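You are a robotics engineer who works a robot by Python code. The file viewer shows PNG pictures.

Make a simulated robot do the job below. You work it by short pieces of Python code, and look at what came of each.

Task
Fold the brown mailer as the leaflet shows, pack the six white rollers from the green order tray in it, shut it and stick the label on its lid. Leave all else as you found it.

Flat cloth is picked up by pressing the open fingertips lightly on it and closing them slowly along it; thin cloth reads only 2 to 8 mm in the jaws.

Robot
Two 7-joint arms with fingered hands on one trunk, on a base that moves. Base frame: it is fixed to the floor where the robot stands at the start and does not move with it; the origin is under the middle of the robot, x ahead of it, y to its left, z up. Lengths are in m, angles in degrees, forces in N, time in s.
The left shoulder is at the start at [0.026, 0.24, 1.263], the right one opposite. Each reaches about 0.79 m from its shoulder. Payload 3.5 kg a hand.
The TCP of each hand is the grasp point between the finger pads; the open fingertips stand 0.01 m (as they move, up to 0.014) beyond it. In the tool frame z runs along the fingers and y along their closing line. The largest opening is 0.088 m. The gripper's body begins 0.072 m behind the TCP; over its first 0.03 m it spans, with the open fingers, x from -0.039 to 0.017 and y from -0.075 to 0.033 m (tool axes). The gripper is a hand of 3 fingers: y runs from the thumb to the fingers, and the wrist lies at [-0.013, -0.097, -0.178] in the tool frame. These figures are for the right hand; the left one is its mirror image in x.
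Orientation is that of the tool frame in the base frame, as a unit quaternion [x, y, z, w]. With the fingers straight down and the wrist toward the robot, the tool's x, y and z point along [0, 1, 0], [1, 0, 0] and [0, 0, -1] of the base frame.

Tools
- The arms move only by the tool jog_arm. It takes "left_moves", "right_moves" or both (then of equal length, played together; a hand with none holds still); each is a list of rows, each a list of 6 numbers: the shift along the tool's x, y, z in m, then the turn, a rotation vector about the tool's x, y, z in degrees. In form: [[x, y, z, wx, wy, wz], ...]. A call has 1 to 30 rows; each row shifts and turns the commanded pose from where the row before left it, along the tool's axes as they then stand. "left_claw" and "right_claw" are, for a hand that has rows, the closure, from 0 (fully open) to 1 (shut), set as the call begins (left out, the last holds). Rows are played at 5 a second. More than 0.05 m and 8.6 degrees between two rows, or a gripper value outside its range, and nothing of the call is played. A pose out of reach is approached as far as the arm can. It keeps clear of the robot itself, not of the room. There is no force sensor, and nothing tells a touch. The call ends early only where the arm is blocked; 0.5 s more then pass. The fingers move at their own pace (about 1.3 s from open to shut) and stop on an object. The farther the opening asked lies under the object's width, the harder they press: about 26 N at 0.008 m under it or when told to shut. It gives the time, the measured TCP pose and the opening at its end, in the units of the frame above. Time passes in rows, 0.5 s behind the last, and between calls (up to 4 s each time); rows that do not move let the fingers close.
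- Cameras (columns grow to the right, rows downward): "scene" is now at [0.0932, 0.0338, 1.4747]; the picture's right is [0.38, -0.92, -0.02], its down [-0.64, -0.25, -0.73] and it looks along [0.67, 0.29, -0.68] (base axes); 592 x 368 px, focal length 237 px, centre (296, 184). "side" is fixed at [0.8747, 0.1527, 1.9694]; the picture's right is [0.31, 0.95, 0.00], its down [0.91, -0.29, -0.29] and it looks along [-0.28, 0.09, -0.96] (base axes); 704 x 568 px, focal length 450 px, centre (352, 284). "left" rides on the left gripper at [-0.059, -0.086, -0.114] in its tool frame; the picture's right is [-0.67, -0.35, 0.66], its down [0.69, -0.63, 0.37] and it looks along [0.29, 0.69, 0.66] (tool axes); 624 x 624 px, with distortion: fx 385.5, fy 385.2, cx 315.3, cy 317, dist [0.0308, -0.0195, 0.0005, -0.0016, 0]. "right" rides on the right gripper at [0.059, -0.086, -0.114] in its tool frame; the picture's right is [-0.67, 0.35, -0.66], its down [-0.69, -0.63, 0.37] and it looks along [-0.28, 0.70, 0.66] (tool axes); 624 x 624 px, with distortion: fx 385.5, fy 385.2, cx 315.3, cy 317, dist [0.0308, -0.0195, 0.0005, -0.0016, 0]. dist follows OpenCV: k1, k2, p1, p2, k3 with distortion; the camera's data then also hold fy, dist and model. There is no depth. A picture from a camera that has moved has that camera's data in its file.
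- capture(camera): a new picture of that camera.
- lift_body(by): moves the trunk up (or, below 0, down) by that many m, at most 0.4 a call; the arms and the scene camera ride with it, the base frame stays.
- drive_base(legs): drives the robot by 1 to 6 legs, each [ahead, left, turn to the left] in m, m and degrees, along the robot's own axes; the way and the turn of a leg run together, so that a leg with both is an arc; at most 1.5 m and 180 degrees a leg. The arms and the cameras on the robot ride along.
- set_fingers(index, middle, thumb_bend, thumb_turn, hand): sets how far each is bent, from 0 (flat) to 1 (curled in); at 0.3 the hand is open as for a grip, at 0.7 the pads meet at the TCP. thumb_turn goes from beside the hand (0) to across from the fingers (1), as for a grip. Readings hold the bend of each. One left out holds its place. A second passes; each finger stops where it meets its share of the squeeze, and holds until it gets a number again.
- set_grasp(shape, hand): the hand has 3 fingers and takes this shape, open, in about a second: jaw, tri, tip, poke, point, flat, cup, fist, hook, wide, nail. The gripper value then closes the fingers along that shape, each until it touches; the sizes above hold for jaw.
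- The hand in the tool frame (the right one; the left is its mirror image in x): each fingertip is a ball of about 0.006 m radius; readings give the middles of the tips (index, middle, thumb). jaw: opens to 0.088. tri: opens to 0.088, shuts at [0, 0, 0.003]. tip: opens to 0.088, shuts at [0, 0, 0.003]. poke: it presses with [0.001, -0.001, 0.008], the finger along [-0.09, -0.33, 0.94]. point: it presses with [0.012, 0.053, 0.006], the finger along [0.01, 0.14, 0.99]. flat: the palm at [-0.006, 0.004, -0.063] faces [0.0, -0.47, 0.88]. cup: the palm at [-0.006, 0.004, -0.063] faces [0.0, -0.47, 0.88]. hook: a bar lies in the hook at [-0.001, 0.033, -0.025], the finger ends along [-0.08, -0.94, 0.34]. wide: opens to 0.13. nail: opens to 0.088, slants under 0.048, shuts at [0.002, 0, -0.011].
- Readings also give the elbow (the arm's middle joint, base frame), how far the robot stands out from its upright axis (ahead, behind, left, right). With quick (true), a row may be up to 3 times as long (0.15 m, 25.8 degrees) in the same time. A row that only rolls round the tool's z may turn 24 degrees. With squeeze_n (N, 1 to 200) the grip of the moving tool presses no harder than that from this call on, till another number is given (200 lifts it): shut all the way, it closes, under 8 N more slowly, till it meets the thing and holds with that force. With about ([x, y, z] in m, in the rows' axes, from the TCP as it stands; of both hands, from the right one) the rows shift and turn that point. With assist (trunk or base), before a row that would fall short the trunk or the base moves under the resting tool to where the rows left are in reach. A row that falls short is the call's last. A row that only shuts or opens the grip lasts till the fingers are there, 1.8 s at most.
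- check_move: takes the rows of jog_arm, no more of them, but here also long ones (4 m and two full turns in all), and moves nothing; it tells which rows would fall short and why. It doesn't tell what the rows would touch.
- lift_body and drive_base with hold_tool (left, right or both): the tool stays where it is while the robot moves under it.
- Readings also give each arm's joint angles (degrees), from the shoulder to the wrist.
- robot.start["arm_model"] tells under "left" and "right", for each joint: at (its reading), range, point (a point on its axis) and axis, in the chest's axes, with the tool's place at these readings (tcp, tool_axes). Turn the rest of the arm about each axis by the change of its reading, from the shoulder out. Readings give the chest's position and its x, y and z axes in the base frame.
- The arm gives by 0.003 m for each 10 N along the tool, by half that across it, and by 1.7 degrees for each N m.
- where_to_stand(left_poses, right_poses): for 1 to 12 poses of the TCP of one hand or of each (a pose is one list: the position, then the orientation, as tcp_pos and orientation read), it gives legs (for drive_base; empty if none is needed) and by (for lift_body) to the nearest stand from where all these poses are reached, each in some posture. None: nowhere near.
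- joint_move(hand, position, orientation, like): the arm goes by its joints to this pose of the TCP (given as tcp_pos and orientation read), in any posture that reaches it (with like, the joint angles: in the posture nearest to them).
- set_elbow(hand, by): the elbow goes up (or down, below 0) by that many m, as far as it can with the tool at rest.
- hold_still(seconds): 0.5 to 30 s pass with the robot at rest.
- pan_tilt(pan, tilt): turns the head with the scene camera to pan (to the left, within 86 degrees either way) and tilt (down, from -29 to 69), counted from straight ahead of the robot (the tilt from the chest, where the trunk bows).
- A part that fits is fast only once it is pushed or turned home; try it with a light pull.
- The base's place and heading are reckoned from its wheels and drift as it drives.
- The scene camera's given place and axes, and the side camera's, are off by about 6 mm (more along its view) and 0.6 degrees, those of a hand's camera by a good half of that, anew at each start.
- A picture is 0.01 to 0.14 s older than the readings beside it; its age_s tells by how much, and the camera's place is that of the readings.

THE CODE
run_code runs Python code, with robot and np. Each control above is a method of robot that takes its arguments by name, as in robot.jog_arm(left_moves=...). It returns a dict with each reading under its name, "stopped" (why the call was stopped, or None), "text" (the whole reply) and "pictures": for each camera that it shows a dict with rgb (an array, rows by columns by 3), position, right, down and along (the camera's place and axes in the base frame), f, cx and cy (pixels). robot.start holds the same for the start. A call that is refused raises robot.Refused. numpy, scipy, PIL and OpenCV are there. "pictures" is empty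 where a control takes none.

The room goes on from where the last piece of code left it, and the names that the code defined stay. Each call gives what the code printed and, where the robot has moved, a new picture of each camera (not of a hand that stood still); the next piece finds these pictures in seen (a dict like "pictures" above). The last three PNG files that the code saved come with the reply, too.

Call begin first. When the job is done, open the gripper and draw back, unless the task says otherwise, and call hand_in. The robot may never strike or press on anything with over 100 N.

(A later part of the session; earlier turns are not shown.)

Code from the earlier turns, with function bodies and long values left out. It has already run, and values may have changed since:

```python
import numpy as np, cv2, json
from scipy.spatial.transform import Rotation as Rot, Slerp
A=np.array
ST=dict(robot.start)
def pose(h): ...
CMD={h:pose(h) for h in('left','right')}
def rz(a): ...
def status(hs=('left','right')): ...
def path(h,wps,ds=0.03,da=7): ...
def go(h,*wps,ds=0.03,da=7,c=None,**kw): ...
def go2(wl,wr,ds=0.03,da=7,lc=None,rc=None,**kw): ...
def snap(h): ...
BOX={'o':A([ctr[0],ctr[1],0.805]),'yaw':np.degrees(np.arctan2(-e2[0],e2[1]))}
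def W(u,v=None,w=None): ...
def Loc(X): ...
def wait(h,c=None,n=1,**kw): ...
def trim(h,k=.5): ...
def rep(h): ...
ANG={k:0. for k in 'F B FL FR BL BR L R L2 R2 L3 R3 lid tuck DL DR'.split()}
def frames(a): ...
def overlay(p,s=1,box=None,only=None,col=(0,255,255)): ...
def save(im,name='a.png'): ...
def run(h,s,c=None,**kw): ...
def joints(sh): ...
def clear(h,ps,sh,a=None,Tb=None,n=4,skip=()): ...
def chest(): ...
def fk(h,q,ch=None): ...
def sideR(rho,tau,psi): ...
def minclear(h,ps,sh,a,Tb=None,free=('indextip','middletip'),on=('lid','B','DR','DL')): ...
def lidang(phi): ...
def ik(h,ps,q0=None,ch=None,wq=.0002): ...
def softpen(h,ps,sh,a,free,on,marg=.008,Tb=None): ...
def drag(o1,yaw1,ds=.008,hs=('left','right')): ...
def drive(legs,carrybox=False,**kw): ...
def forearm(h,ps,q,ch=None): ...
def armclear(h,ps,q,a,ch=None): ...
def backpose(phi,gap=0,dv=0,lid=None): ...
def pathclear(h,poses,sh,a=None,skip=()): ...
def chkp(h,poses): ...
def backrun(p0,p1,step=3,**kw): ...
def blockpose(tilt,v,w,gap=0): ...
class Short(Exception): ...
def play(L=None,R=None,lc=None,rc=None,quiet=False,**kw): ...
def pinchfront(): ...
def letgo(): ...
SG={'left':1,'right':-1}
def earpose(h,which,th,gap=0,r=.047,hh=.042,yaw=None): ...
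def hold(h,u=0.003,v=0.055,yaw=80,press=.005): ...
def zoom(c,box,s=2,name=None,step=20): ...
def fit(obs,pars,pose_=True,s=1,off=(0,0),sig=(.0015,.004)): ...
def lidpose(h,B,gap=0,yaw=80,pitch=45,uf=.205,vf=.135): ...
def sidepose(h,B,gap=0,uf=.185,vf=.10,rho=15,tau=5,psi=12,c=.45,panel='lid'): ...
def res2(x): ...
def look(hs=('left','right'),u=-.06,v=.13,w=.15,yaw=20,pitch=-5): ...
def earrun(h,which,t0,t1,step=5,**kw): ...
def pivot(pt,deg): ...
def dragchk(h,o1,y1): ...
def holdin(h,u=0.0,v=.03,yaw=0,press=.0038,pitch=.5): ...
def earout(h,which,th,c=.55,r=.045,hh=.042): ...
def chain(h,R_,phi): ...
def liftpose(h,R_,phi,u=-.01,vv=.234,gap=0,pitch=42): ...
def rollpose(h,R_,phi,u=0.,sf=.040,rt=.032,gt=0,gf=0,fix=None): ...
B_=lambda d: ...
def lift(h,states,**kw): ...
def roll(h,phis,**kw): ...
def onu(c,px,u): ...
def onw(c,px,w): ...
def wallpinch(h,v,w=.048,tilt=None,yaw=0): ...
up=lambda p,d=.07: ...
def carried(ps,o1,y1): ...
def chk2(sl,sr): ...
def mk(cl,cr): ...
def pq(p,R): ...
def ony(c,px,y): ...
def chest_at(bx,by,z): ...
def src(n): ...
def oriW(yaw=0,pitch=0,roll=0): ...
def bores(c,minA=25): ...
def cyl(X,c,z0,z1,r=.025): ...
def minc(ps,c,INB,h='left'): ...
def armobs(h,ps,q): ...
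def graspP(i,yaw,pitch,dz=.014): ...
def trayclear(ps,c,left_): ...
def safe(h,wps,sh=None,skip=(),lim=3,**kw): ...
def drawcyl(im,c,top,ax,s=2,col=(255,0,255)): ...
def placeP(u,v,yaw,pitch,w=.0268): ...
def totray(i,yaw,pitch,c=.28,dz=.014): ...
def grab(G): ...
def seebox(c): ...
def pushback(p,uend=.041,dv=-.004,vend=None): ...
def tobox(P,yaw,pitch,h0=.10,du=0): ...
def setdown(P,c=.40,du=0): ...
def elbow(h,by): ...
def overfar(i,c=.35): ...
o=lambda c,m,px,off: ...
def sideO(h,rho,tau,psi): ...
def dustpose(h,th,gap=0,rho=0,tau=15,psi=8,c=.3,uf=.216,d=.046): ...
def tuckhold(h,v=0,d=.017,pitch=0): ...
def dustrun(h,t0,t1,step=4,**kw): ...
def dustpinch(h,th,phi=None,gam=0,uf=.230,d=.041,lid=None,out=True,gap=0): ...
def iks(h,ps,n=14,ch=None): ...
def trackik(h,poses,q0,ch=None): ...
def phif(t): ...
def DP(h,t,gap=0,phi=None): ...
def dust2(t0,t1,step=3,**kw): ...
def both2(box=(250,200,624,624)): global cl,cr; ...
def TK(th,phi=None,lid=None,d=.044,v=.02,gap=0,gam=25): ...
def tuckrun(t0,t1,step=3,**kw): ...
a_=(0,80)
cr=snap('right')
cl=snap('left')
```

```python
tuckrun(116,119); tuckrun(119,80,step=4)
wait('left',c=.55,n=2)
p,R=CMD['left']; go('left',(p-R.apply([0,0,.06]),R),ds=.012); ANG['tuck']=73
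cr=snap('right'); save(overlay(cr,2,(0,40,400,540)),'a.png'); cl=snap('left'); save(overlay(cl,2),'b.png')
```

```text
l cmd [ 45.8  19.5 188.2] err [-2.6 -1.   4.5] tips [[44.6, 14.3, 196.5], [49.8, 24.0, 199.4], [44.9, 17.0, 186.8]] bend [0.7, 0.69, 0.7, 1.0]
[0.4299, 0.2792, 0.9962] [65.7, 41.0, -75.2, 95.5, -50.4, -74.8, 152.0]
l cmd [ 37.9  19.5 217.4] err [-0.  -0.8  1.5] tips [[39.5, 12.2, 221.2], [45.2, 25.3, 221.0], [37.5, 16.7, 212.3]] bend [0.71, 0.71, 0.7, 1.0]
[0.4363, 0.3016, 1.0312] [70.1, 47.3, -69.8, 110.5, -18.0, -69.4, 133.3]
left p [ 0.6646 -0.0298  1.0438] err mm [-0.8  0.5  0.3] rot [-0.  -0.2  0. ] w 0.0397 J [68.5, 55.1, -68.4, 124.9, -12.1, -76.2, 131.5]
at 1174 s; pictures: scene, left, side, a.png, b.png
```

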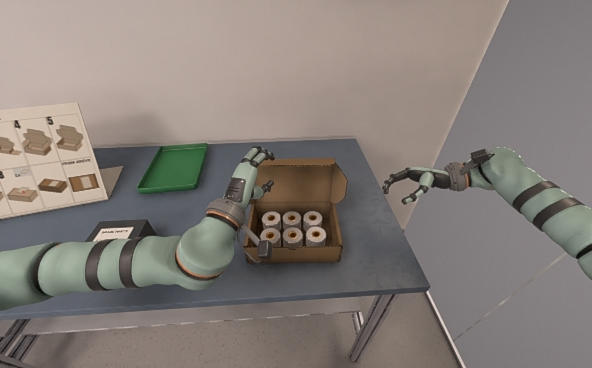

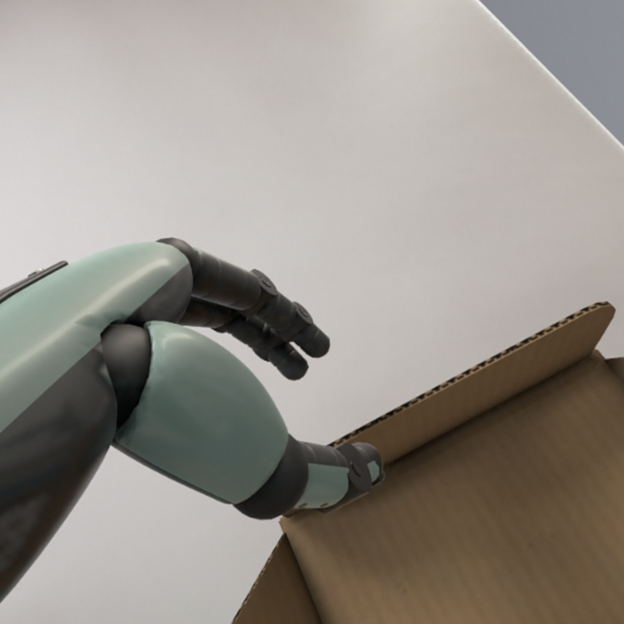

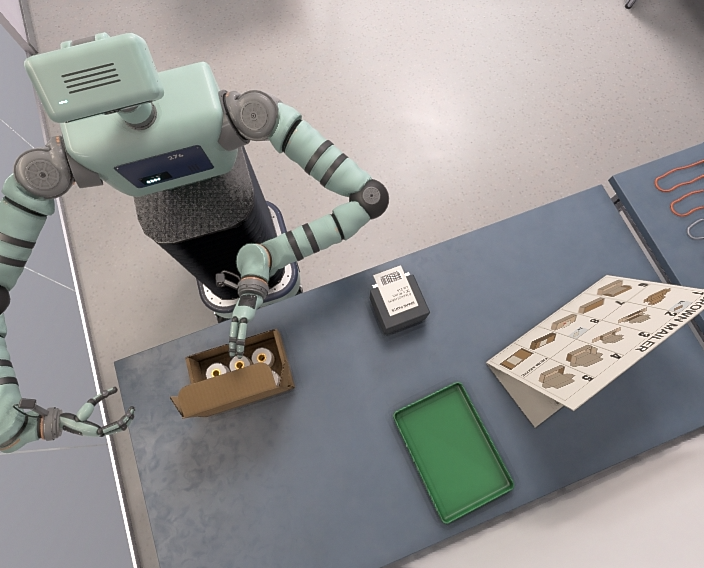

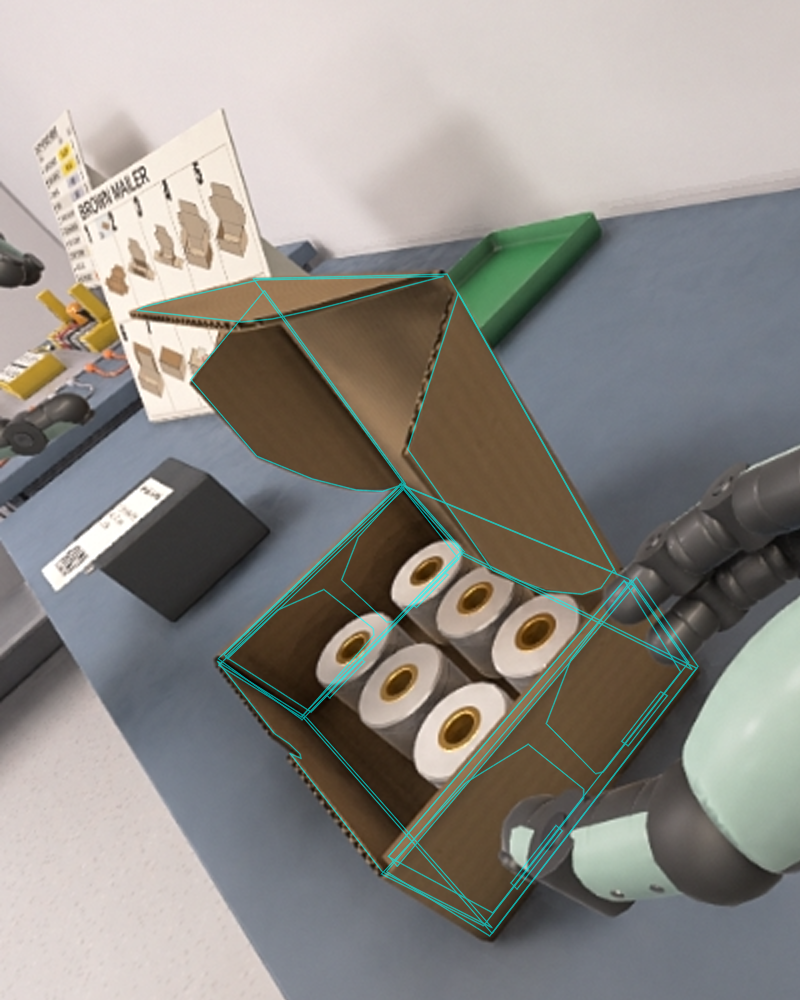

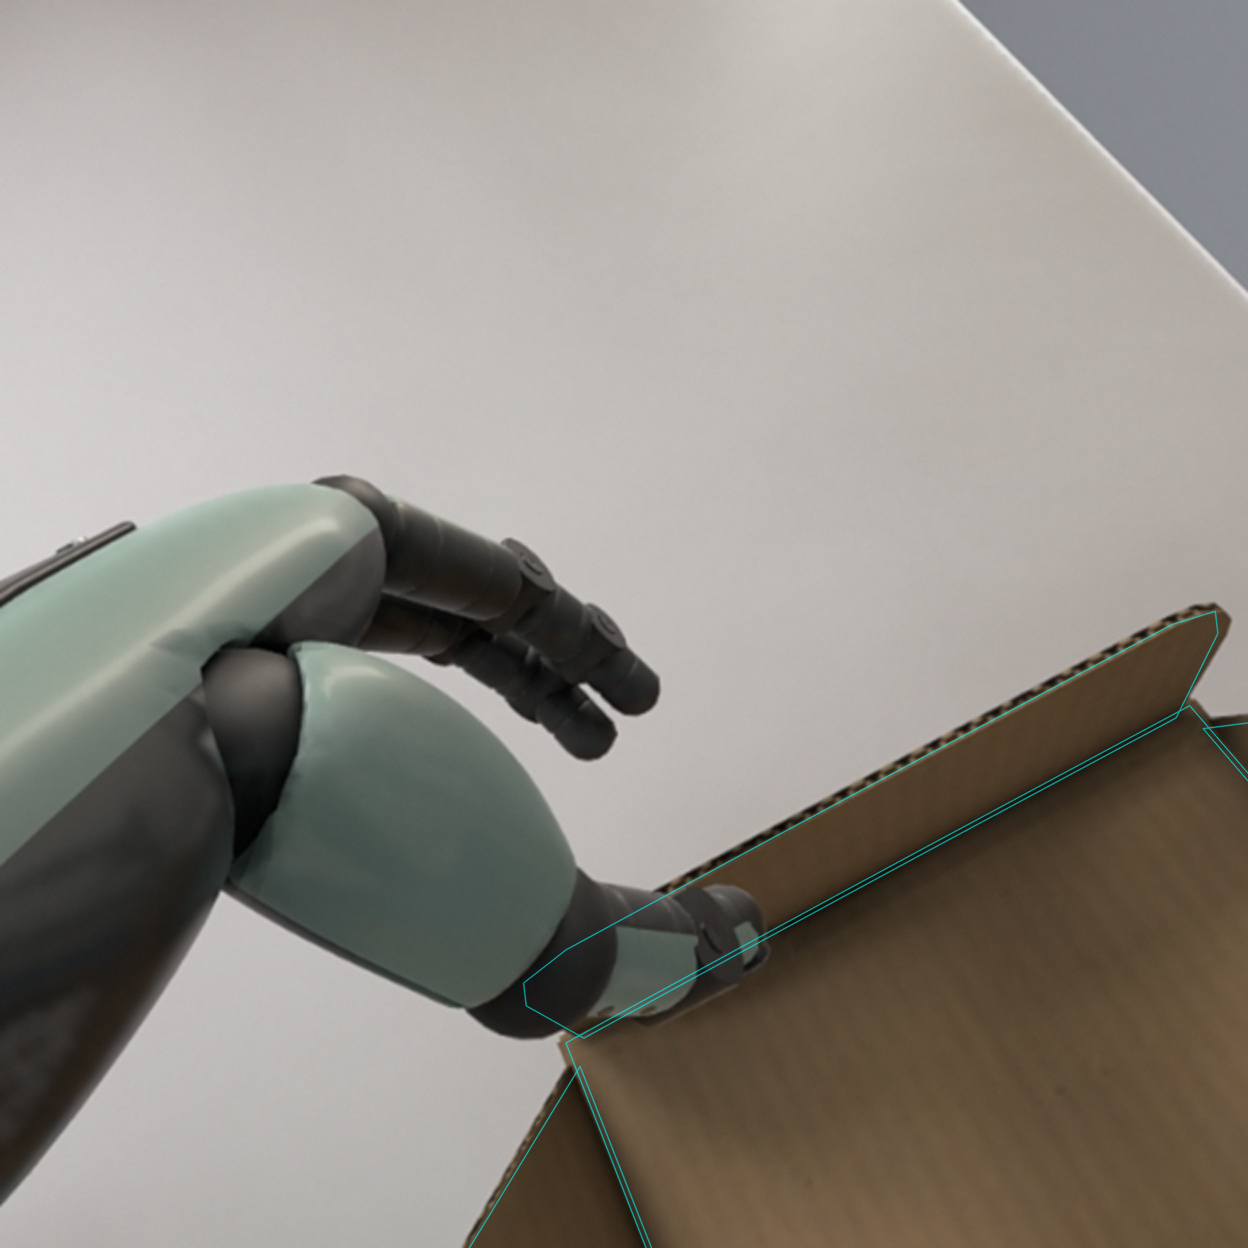

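```python
from scipy.optimize import brentq
def tipsof(h,c): return joints(c)[[3,7,11]]*([-1,1,1] if h=='left' else 1)
def VG(h,al,th,c=.46,d=.040,uf=.244,gam=18,out=0,gap=0,turn=1.):
    n_='DL' if h=='left' else 'DR'; s=SG[h]; a=dict(ANG); a['lid']=al; a[n_]=th; F_=frames(a); TL=F_['lid']
    Xt=(F_[n_]@A([uf,s*(.102+d),-.0085,1]))[:3]; ex,ey,n=TL[:3,0],TL[:3,1]*s,TL[:3,2]; J=tipsof(h,c); g=np.radians(gam)
    def mk_(b):
        y=-n*np.cos(b)-ey*np.sin(b); z0=n*np.sin(b)-ey*np.cos(b); z=z0*np.cos(g)-ex*np.sin(g); R=np.stack([np.cross(y,z),y,z],1); return Xt-R@J[2],R
    def f(b):
        p,R=mk_(b); return ((p+J[:2]@R.T-TL[:3,3])@n).max()+.0085
    p,R=mk_(brentq(f,0,1.4)); p=p+ey*out-R[:,2]*gap
    return (W(p),rz(BOX['yaw'])*Rot.from_matrix(R)),a
ch=(A(ST['chest position'])+A([.07,0,0]),chest()[1])
for h in('left','right'):
    q=A([63.5, 59.3, -53.9, 83.9, 119.7, -21.9, 43.3])
    for al,th in((-5,64),(-3,100),(20,100),(40,100),(60,100)):
        ps,a=VG(h,al,th); q,e,el=ik(h,ps,q,ch); T_=np.linalg.inv(frames(a)['lid']); tp=Loc(ps[0]+ps[1].apply(tipsof(h,.46)))@T_[:3,:3].T+T_[:3,3]
        print(h[0],al,th,round(e*1000),q.round(0),el.round(2),tp[:2,:2].round(3).tolist(),clear(h,ps,.46,a,n=3,skip=('indextip','middletip',('thumbtip','DL'),('thumbtip','DR'))),armclear(h,ps,q,a,ch))
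```

```text
l -5 64 0 [  67.   34.  -25.   46.  158. -108.   35.] [0.52 0.25 1.01] [[0.247, 0.081], [0.235, 0.084]] thumb-DL:7 index-lid:11 middle-lid:17 arm-DL:141
l -3 100 0 [ 56.  36. -19.  69. 140. -87.  38.] [0.49 0.28 0.97] [[0.247, 0.066], [0.235, 0.07]] thumb-DL:7 index-lid:10 middle-lid:15 arm-table:125
l 20 100 0 [ 43.  33. -10.  88. 128. -82.  23.] [0.44 0.29 0.92] [[0.247, 0.066], [0.235, 0.07]] thumb-DL:7 index-lid:10 middle-lid:15 arm-table:91
l 40 100 0 [ 34.  28.  -3.  98. 122. -80.   6.] [0.4  0.28 0.88] [[0.247, 0.066], [0.235, 0.07]] thumb-DL:7 index-lid:10 middle-lid:15 arm-table:72
l 60 100 0 [ 25.  19.   2. 103. 119. -83. -17.] [0.36 0.25 0.84] [[0.247, 0.066], [0.235, 0.07]] thumb-DL:7 index-lid:10 thumbtip-L2:12 arm-table:55
r -5 64 0 [  69.   32.  -26.   44.  158. -108.   34.] [ 0.52 -0.4   1.01] [[0.247, -0.081], [0.235, -0.084]] thumb-DR:7 index-lid:11 middle-lid:17 arm-DR:141
r -3 100 0 [ 57.  35. -21.  68. 141. -86.  37.] [ 0.49 -0.44  0.97] [[0.247, -0.066], [0.235, -0.07]] thumb-DR:7 index-lid:10 middle-lid:15 arm-table:139
r 20 100 0 [ 45.  33. -12.  87. 129. -80.  22.] [ 0.44 -0.45  0.92] [[0.247, -0.066], [0.235, -0.07]] thumb-DR:7 index-lid:10 middle-lid:15 arm-table:111
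r 40 100 0 [ 35.  27.  -5.  98. 121. -79.   5.] [ 0.4  -0.43  0.88] [[0.247, -0.066], [0.235, -0.07]] thumb-DR:7 index-lid:10 middle-lid:15 arm-table:88
r 60 100 0 [ 26.  19.   0. 102. 118. -82. -17.] [ 0.36 -0.41  0.84] [[0.247, -0.066], [0.235, -0.07]] thumb-DR:7 index-lid:10 thumbtip-R2:12 arm-table:67
at 1174 s; pictures: none, as the robot has not moved
```

```python
trim('left');trim('right')
pl=VG('left',-5,64,gap=.06)[0]; pr=VG('right',-5,64,gap=.06)[0]; print(Loc(pl[0]))
safe('left',[(W([-.05,.15,.24]),sideO('left',0,35,-35)),(W([-.01,.23,.20]),sideO('left',0,25,0))],.46,c=.46,quiet=True)
drive([[.07,0,0]])
safe('left',[(pl[0]+B_([-.01,.03,0]),pl[1]),pl],.46,quiet=True)
safe('right',[(pr[0]+B_([-.01,-.03,0]),pr[1]),pr],.46,c=.46,quiet=True)
status(); print(ST['left_elbow'],ST['right_elbow'])
cl=snap('left');cr=snap('right'); save(overlay(cl,2),'a.png'); save(overlay(cr,2),'b.png')
```

```text
[0.1133 0.1457 0.188 ]
clear middletip-tuck:35 at 1/16
base [ 0.1704 -0.0797 -0.1   ] None
clear indextip-lid:45 at 8/9
left hand would fall short: row 7, 9 (row 7: joint 5 at its end (1 is at the shoulder); short by 0.006 m and 4.0 degrees; the last pose is in reach with the trunk moved by -0.15 m; with assist the robot looks for a place from which the rows are in reach)
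Traceback (most recent call last):
  File "code215", line 5, in <module>
    safe('left',[(pl[0]+B_([-.01,.03,0]),pl[1]),pl],.46,quiet=True)
    ~~~~^^^^^^^^^^^^^^^^^^^^^^^^^^^^^^^^^^^^^^^^^^^^^^^^^^^^^^^^^^^
  File "code167", line 6, in safe
    if not t.startswith('every'): print(t); raise Short()
                                            ^^^^^^^^^^^^^
Short
at 1180 s; pictures: scene, right, left, side
```

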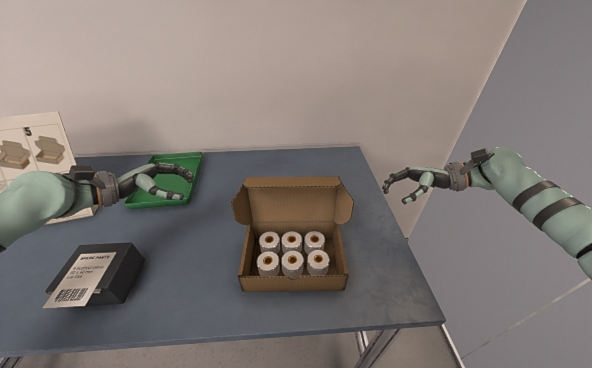

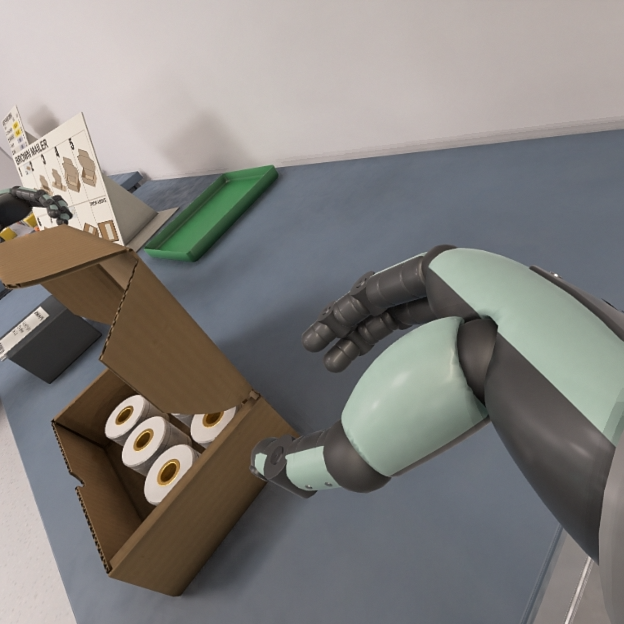

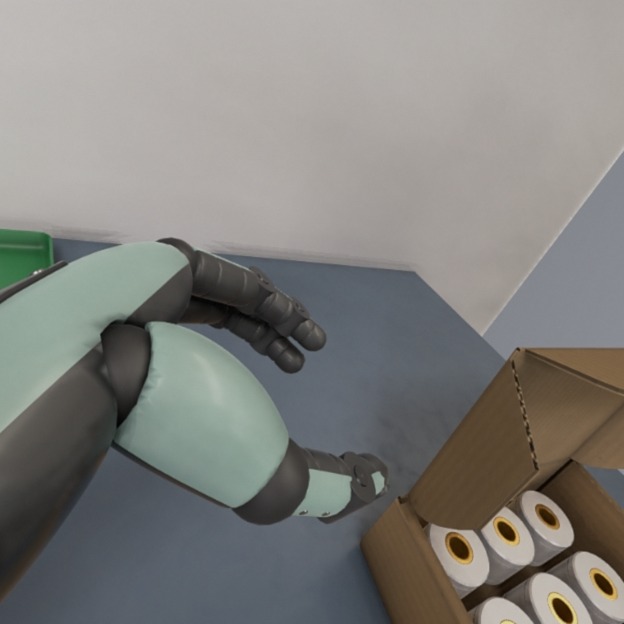

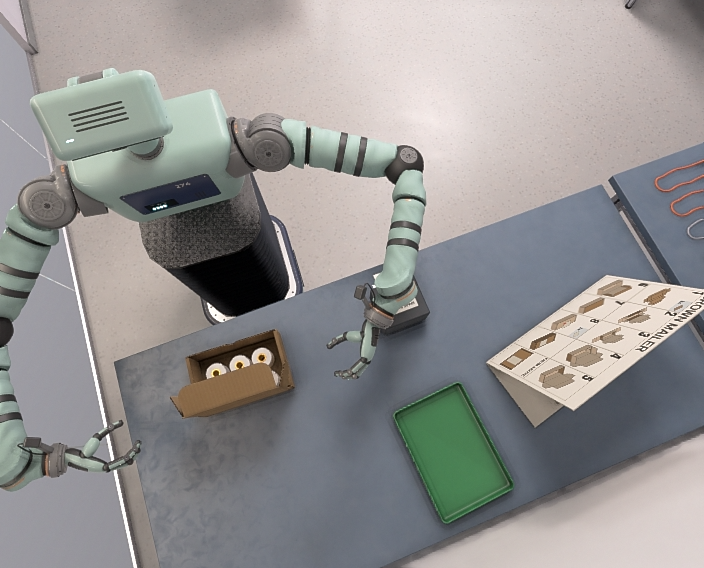

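```python
cl=snap('left');cr=snap('right'); save(np.hstack([overlay(cl,2,(324,300,624,624))]),'a.png'); save(overlay(cr,2,(0,200,330,624)),'b.png')
status(); print(ST['left_elbow'],ST['right_elbow'])
for gam in(18,30):
  for h in('left','right'):
    s=path(h,[VG(h,-5,100,out=.07,gam=gam)[0],VG(h,-4,100,gam=gam)[0]])+[VG(h,al,100,gam=gam)[0] for al in range(0,61,6)]
    print(gam,h,chkp(h,s)[:200],pathclear(h,path(h,[VG(h,-5,100,out=.07,gam=gam)[0]]),.46))
```

```text
left p [0.7354 0.1552 1.003 ] err mm [0. 0. 0.] rot [0. 0. 0.] w 0.0461 J [42.0, 78.3, -30.8, 100.5, 134.9, -34.3, 35.0]
right p [ 0.749  -0.309   0.9629] err mm [0. 0. 0.] rot [0. 0. 0.] w 0.0436 J [60.1, 58.7, -39.5, 63.1, 161.5, -85.3, 29.1]
[0.3727, 0.4313, 1.0694] [0.457, -0.5269, 1.0377]
18 left every row is in reach indextip-DL:27 at 5/6
18 right every row is in reach indextip-DR:26 at 2/3
30 left every row is in reach indextip-DL:27 at 4/5
30 right every row is in reach indextip-DR:26 at 2/3
at 1180 s; pictures: scene, side, a.png, b.png
```

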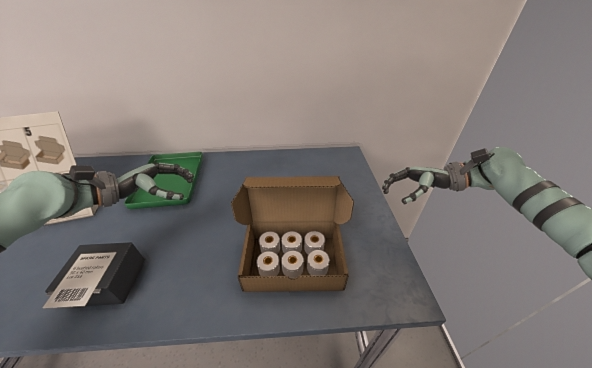

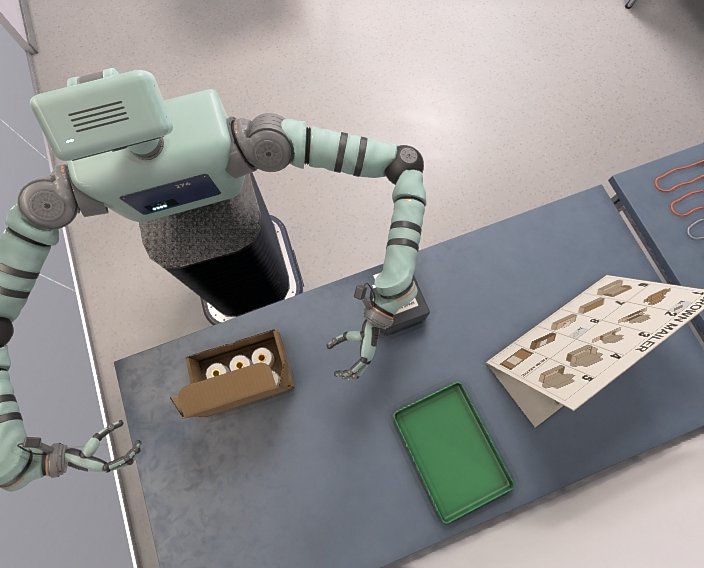

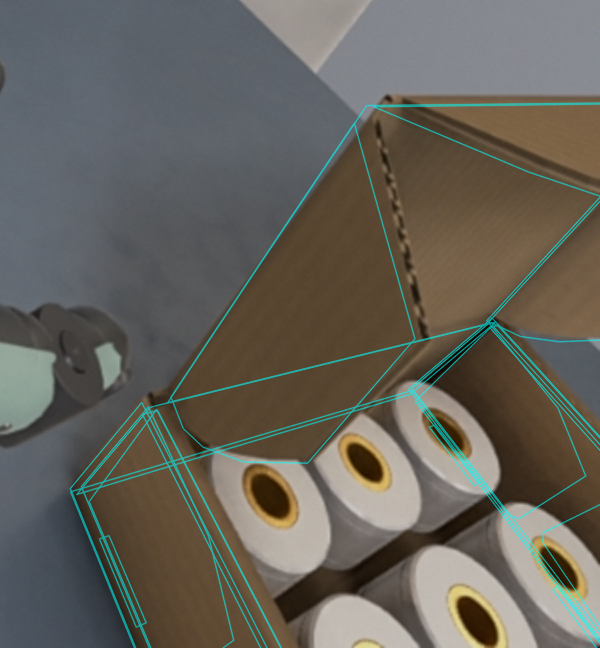

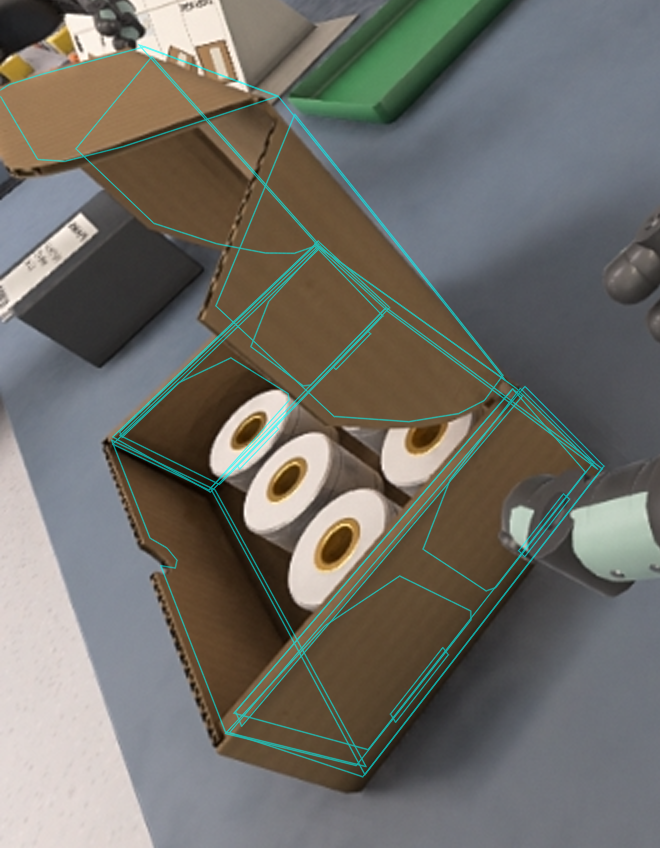

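```python
a_=(648,600);b_=(0,400)
obs=[o(cl,('lid',.277,.102,-.002),(385,97),a_),o(cl,('DL',.25,.16),(427,334),a_),o(cl,('L',.0725,.113,-.002),(74,487),a_),o(cl,('B',.139,-.11),(494,319),a_),
o(cr,('lid',.277,-.102,-.001),(265,99),b_),o(cr,('DR',.25,-.16),(202,315),b_),o(cr,('F',-.138,.11),(107,442),b_),o(cr,('F',-.138,-.11),(221,741),b_),o(cr,('R',-.0725,-.113,-.002),(358,791),b_),o(cr,('R',.0725,-.113,-.002),(599,476),b_),o(cr,('F',-.138,.011),(143,545),b_),o(cr,('F',-.138,-.011),(156,575),b_)]
fit(obs,['lid','DL','DR','F'],s=2)
G_=24
V=lambda h,al,out=0,th=100: VG(h,al,th,out=out,gam=G_)[0]
L0=ANG['lid']-1.5
safe('left',[V('left',L0,.06)],.46,c=.46,quiet=True,squeeze_n=26); safe('right',[V('right',L0,.06)],.46,c=.46,quiet=True,squeeze_n=26)
trim('left');trim('right'); go2([V('left',L0,.04)],[V('right',L0,.04)],ds=.01,quiet=True)
rep('left');rep('right'); print(ST['left_elbow'],ST['right_elbow'],ST['left_joint angles'],ST['right_joint angles']); print(clear('left',pose('left'),.46),clear('right',pose('right'),.46)); both2((224,200,624,624))
```

```text
box [ 0.6737 -0.0788  0.8025] 0.5 {'lid': '-4.8±0.3', 'DL': '63.7±1.0', 'DR': '62.5±1.3', 'F': '88.4±0.7'} res [-2.2  0.9 -0.2  0.9  0.4 -0.4  2.7 -1.1  1.   0.6  0.   0.8 -1.2  1.3 -0.4 -0.4  0.2  1.   1.6 -1.1  0.2 -0.7 -0.8 -1.7]
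  cam [-1.8  3.1  0.4] [-0.17  0.3  -0.19]
  cam [2.1 0.5 0.3] [-0.04  0.06  0.06]
clear indextip-DL:19 at 4/5
clear indextip-DR:19 at 2/3
l cmd [ 68.7 127.1 173.9] err [ 1.2 -0.5  0.6] tips [[92.3, 105.5, 175.3], [93.7, 110.5, 162.4], [44.3, 142.2, 176.7]] bend [0.49, 0.49, 0.51, 1.0]
r cmd [  68.7 -127.1  173.9] err [-0.5  0.5  1.7] tips [[89.7, -106.1, 175.8], [92.3, -110.3, 162.9], [42.9, -141.7, 177.3]] bend [0.49, 0.49, 0.49, 1.0]
[0.4835, 0.3132, 1.0033] [0.4877, -0.4681, 1.0042] [58.7, 45.7, -28.2, 68.8, 147.9, -85.6, 35.1] [60.4, 43.4, -28.2, 66.1, 148.0, -88.2, 35.3]
indextip-lid:5 indextip-DL:5 middletip-lid:10 middletip-DL:10 indextip-lid:3 indextip-DR:3 middletip-DR:8 middletip-lid:8
at 1183 s; pictures: scene, right, left, side, a.png
```

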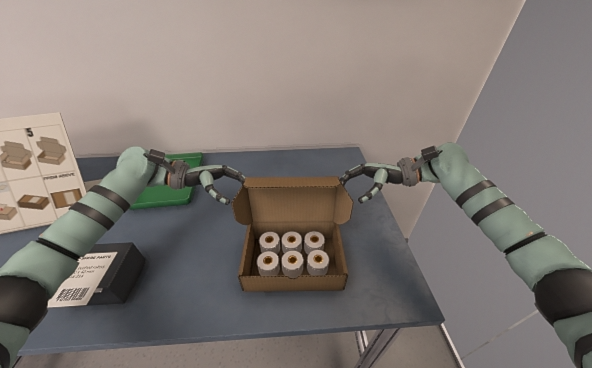

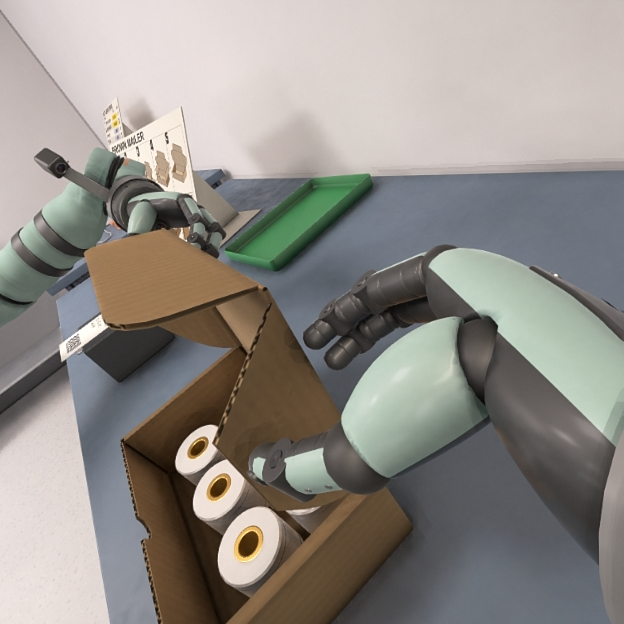

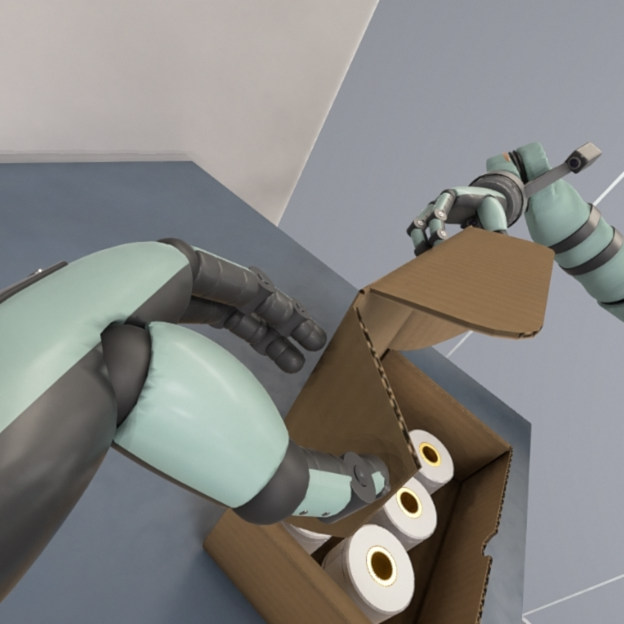

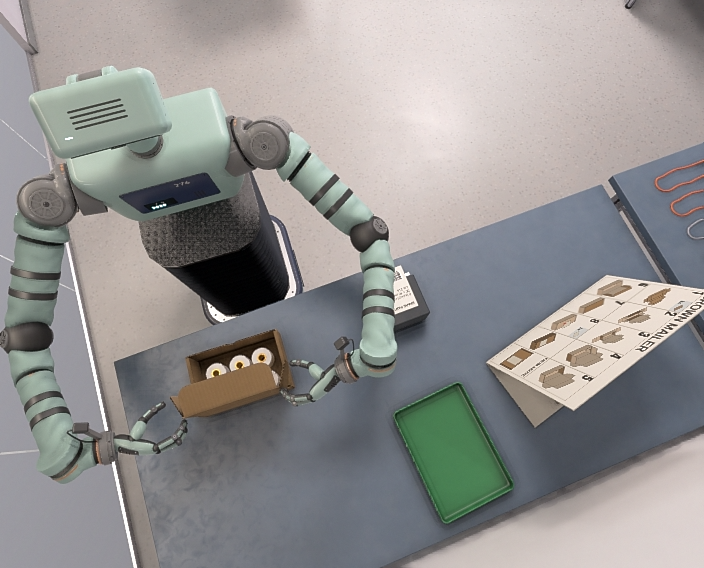

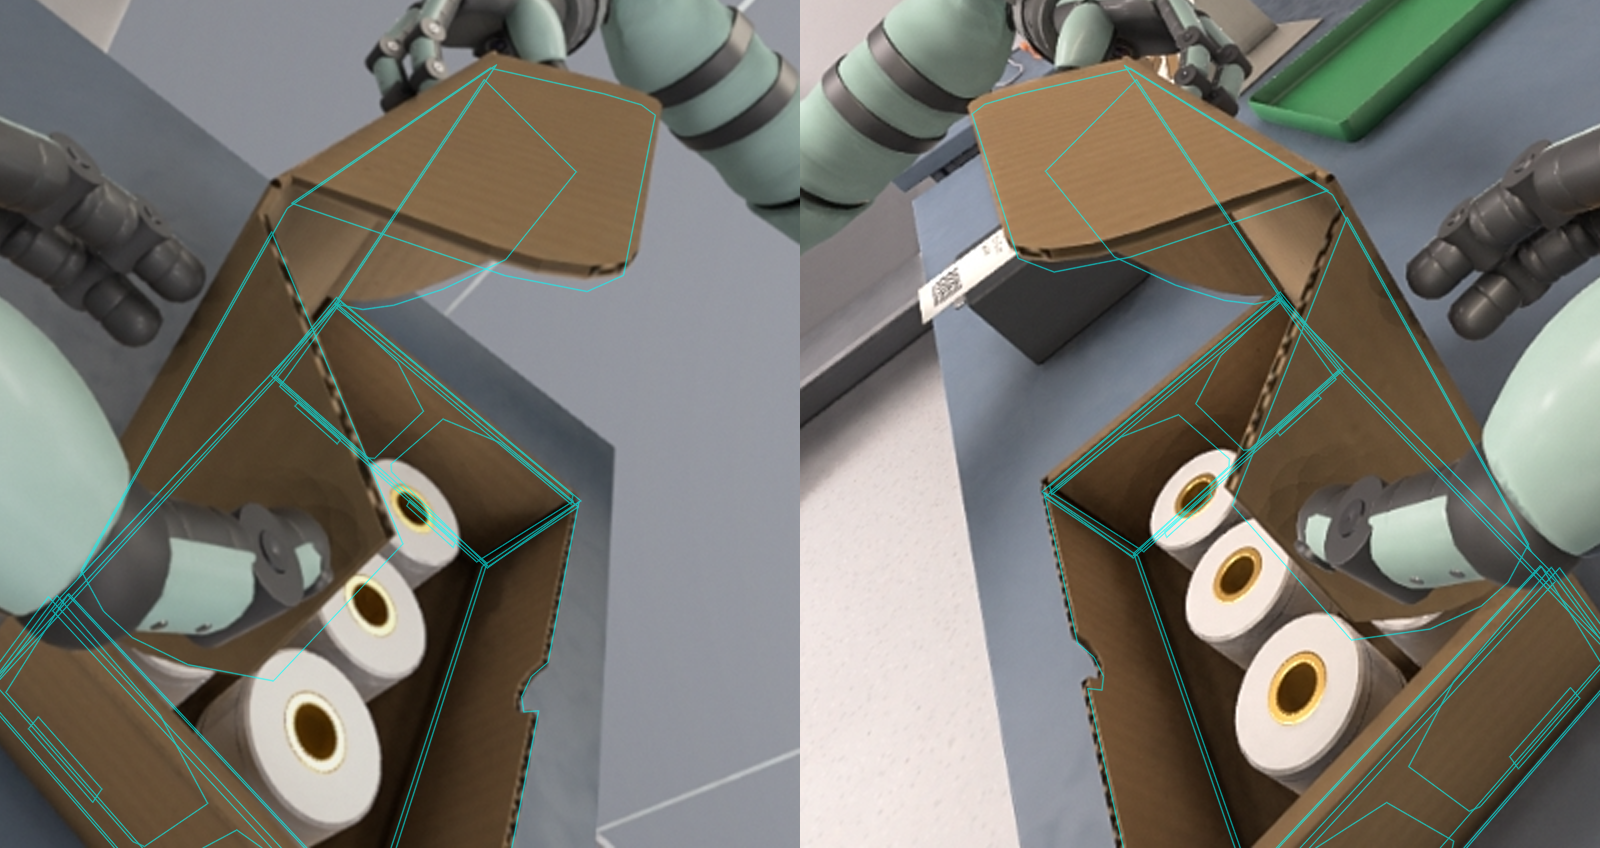

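```python
elbow('left',.08); elbow('right',.05)
def v2(seq,**kw):
    play([V('left',*s) for s in seq],[V('right',*s) for s in seq],quiet=True,**kw); rep('left');rep('right'); print(ST['left_elbow'],ST['right_elbow'])
v2([(L0+(-2-L0)*max(0,(t-.4)/.6),.04*(1-t)) for t in np.linspace(0,1,13)])
ANG['DL']=ANG['DR']=97; ANG['lid']=-2; both2((224,200,624,624)); save(np.hstack([overlay(cl,2,(224,200,624,624)),overlay(cr,2,(0,200,400,624))]),'b.png')
v2([(al,) for al in np.arange(0,19,2.)]); ANG['lid']=18; both2((224,200,624,624))
```

```text
elbow None [0.4866, 0.3365, 1.0419] [66.2, 54.3, -48.6, 69.2, 163.2, -75.1, 22.9]
elbow None [0.49, -0.4888, 1.0434] [67.7, 52.0, -48.7, 66.6, 163.4, -77.5, 23.0]
l cmd [ 60.7  87.1 173.4] err [1.  1.4 0.7] tips [[83.2, 68.0, 177.0], [85.3, 72.8, 163.5], [35.2, 103.9, 173.9]] bend [0.49, 0.49, 0.48, 1.0]
r cmd [ 60.7 -87.1 173.4] err [ 1.7 -0.9  1.1] tips [[83.7, -67.4, 176.5], [87.3, -71.5, 163.8], [35.3, -104.8, 174.4]] bend [0.49, 0.49, 0.48, 1.0]
[0.4849, 0.3154, 1.006] [0.4875, -0.4702, 1.0051]
l cmd [ 24.9  87.1 163.4] err [ 0.2  0.1 -0.4] tips [[42.9, 66.9, 171.7], [49.5, 73.6, 160.5], [1.8, 101.7, 153.5]] bend [0.49, 0.51, 0.52, 1.0]
r cmd [ 24.9 -87.1 163.4] err [ 1.3 -1.   1.1] tips [[45.8, -67.7, 173.6], [53.5, -71.9, 162.9], [0.6, -103.5, 154.7]] bend [0.49, 0.49, 0.48, 1.0]
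[0.4442, 0.3426, 0.9744] [0.4472, -0.5007, 0.9723]
at 1192 s; pictures: scene, right, left, side, b.png, a.png
```

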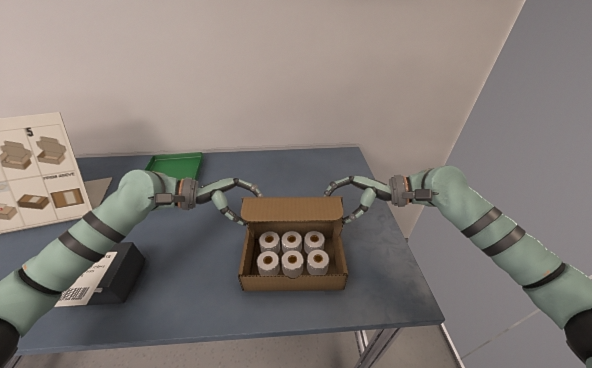

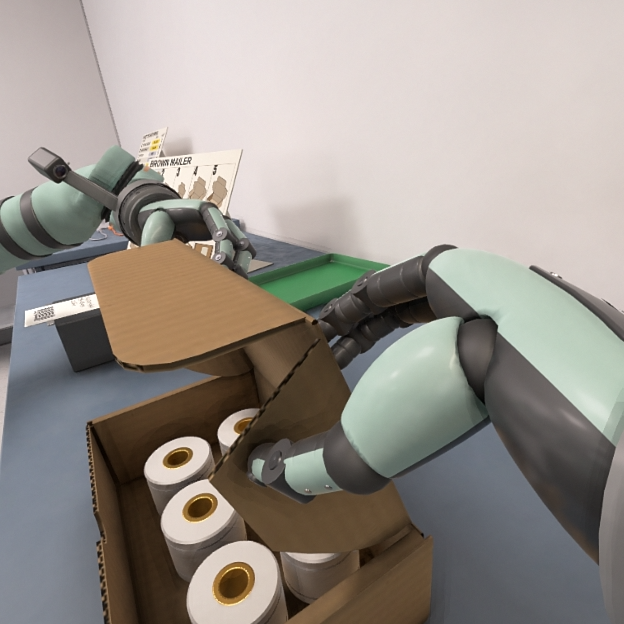

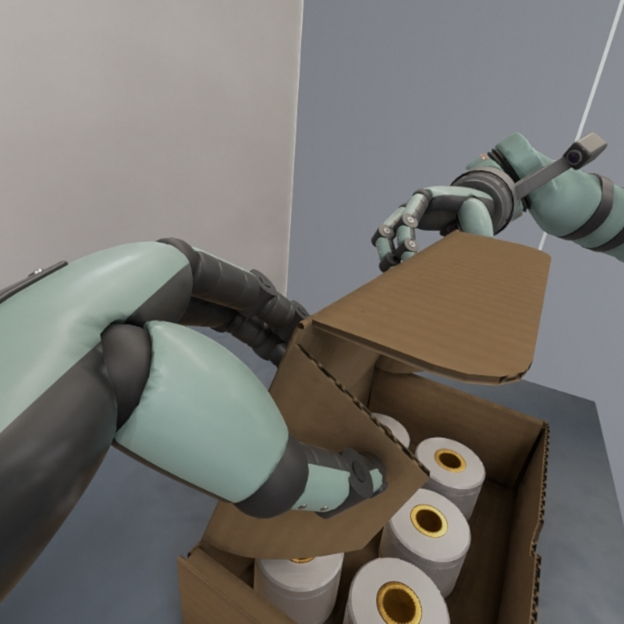

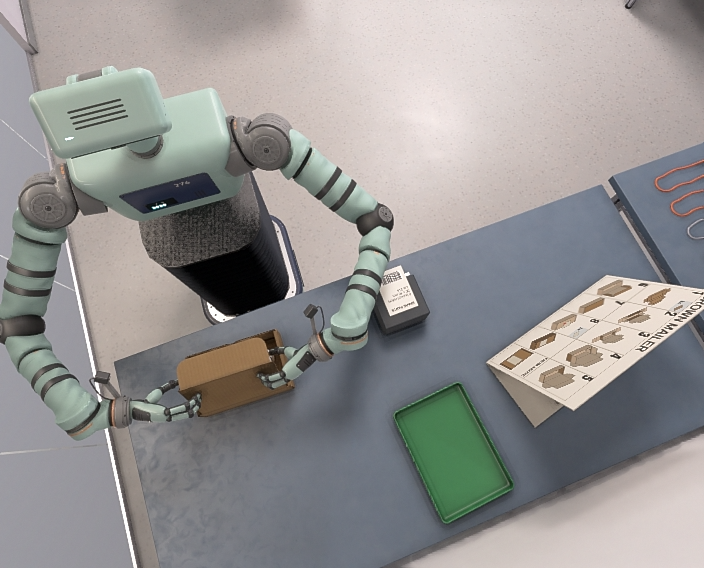

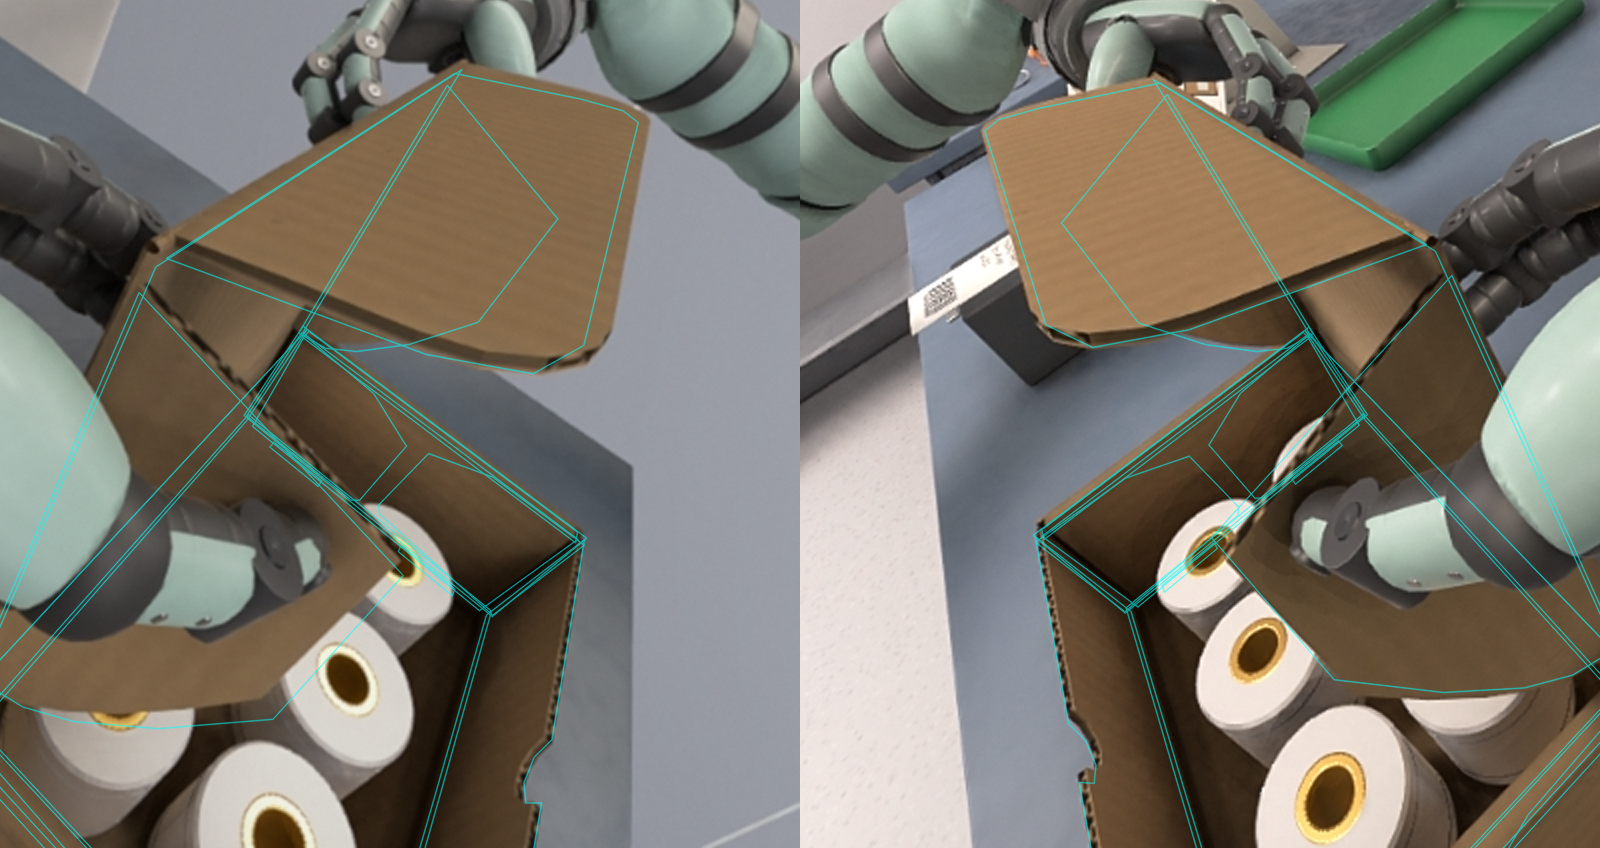

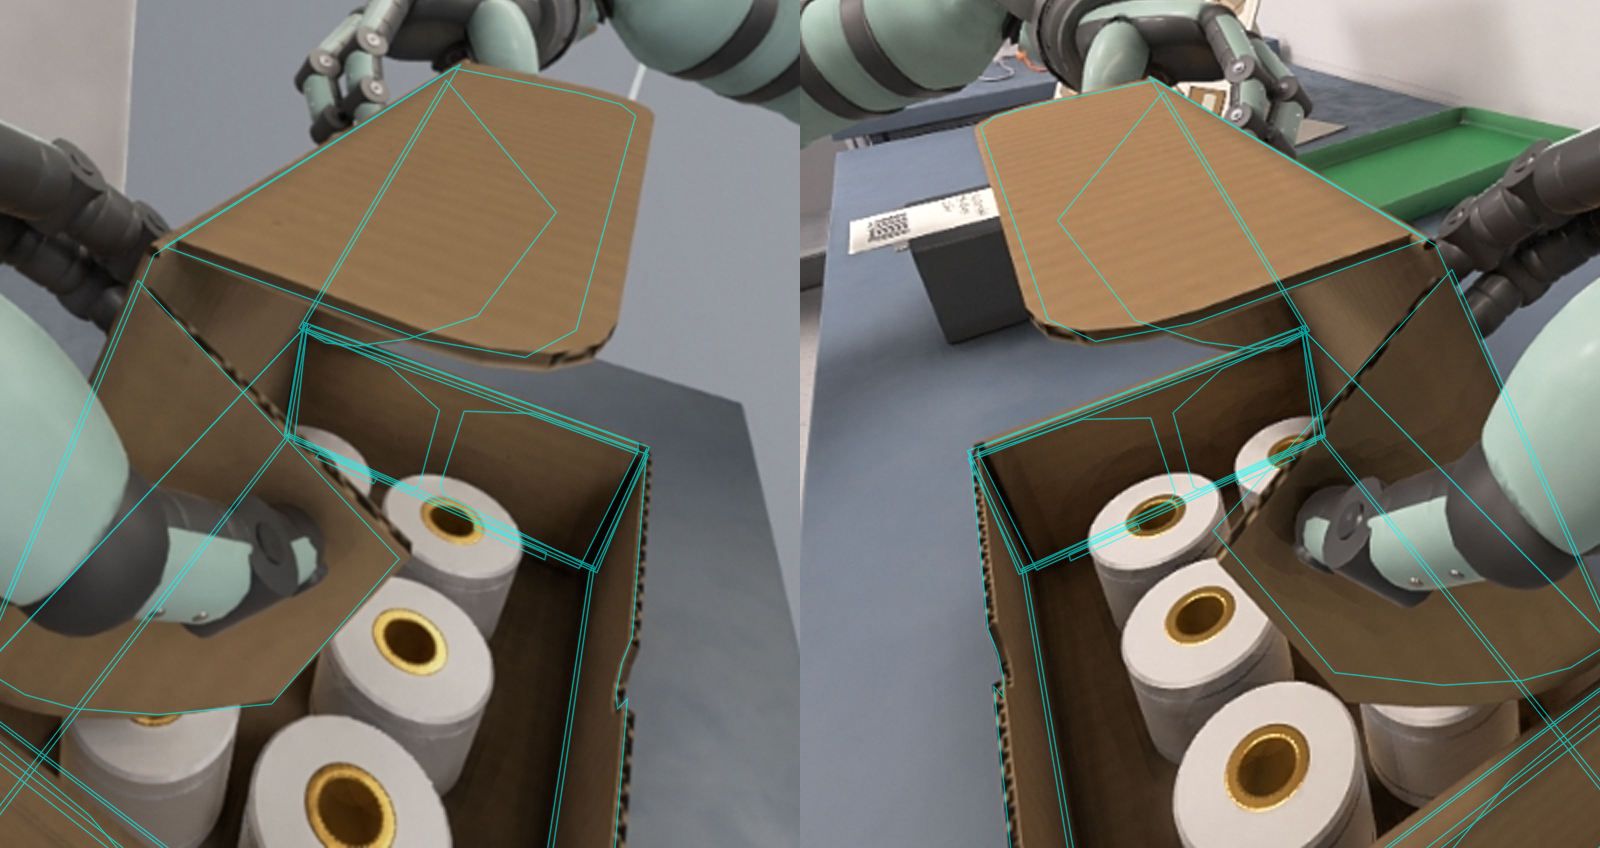

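```python
elbow('left',.08)
v2([(al,) for al in np.arange(20,37,2.)]); ANG['lid']=36
cl=snap('left');cr=snap('right'); save(np.hstack([zoom(cl,(130,400,470,624),2),zoom(cr,(154,400,494,624),2)]),'a.png')
```

```text
elbow None [0.4567, 0.374, 1.0574] [62.9, 62.8, -55.0, 93.3, 157.0, -44.6, -6.5]
l cmd [ -2.7  87.1 144.4] err [1.5 1.5 0.8] tips [[14.0, 67.8, 158.9], [22.8, 74.9, 150.2], [-20.5, 103.1, 129.1]] bend [0.49, 0.51, 0.51, 1.0]
r cmd [ -2.7 -87.1 144.4] err [ 1.5 -2.   2.1] tips [[14.6, -68.6, 161.1], [25.2, -72.8, 153.3], [-22.3, -103.3, 130.4]] bend [0.49, 0.49, 0.45, 1.0]
[0.419, 0.3799, 1.0049] [0.4092, -0.5035, 0.9404]
at 1195 s; pictures: scene, right, left, side, a.png
```

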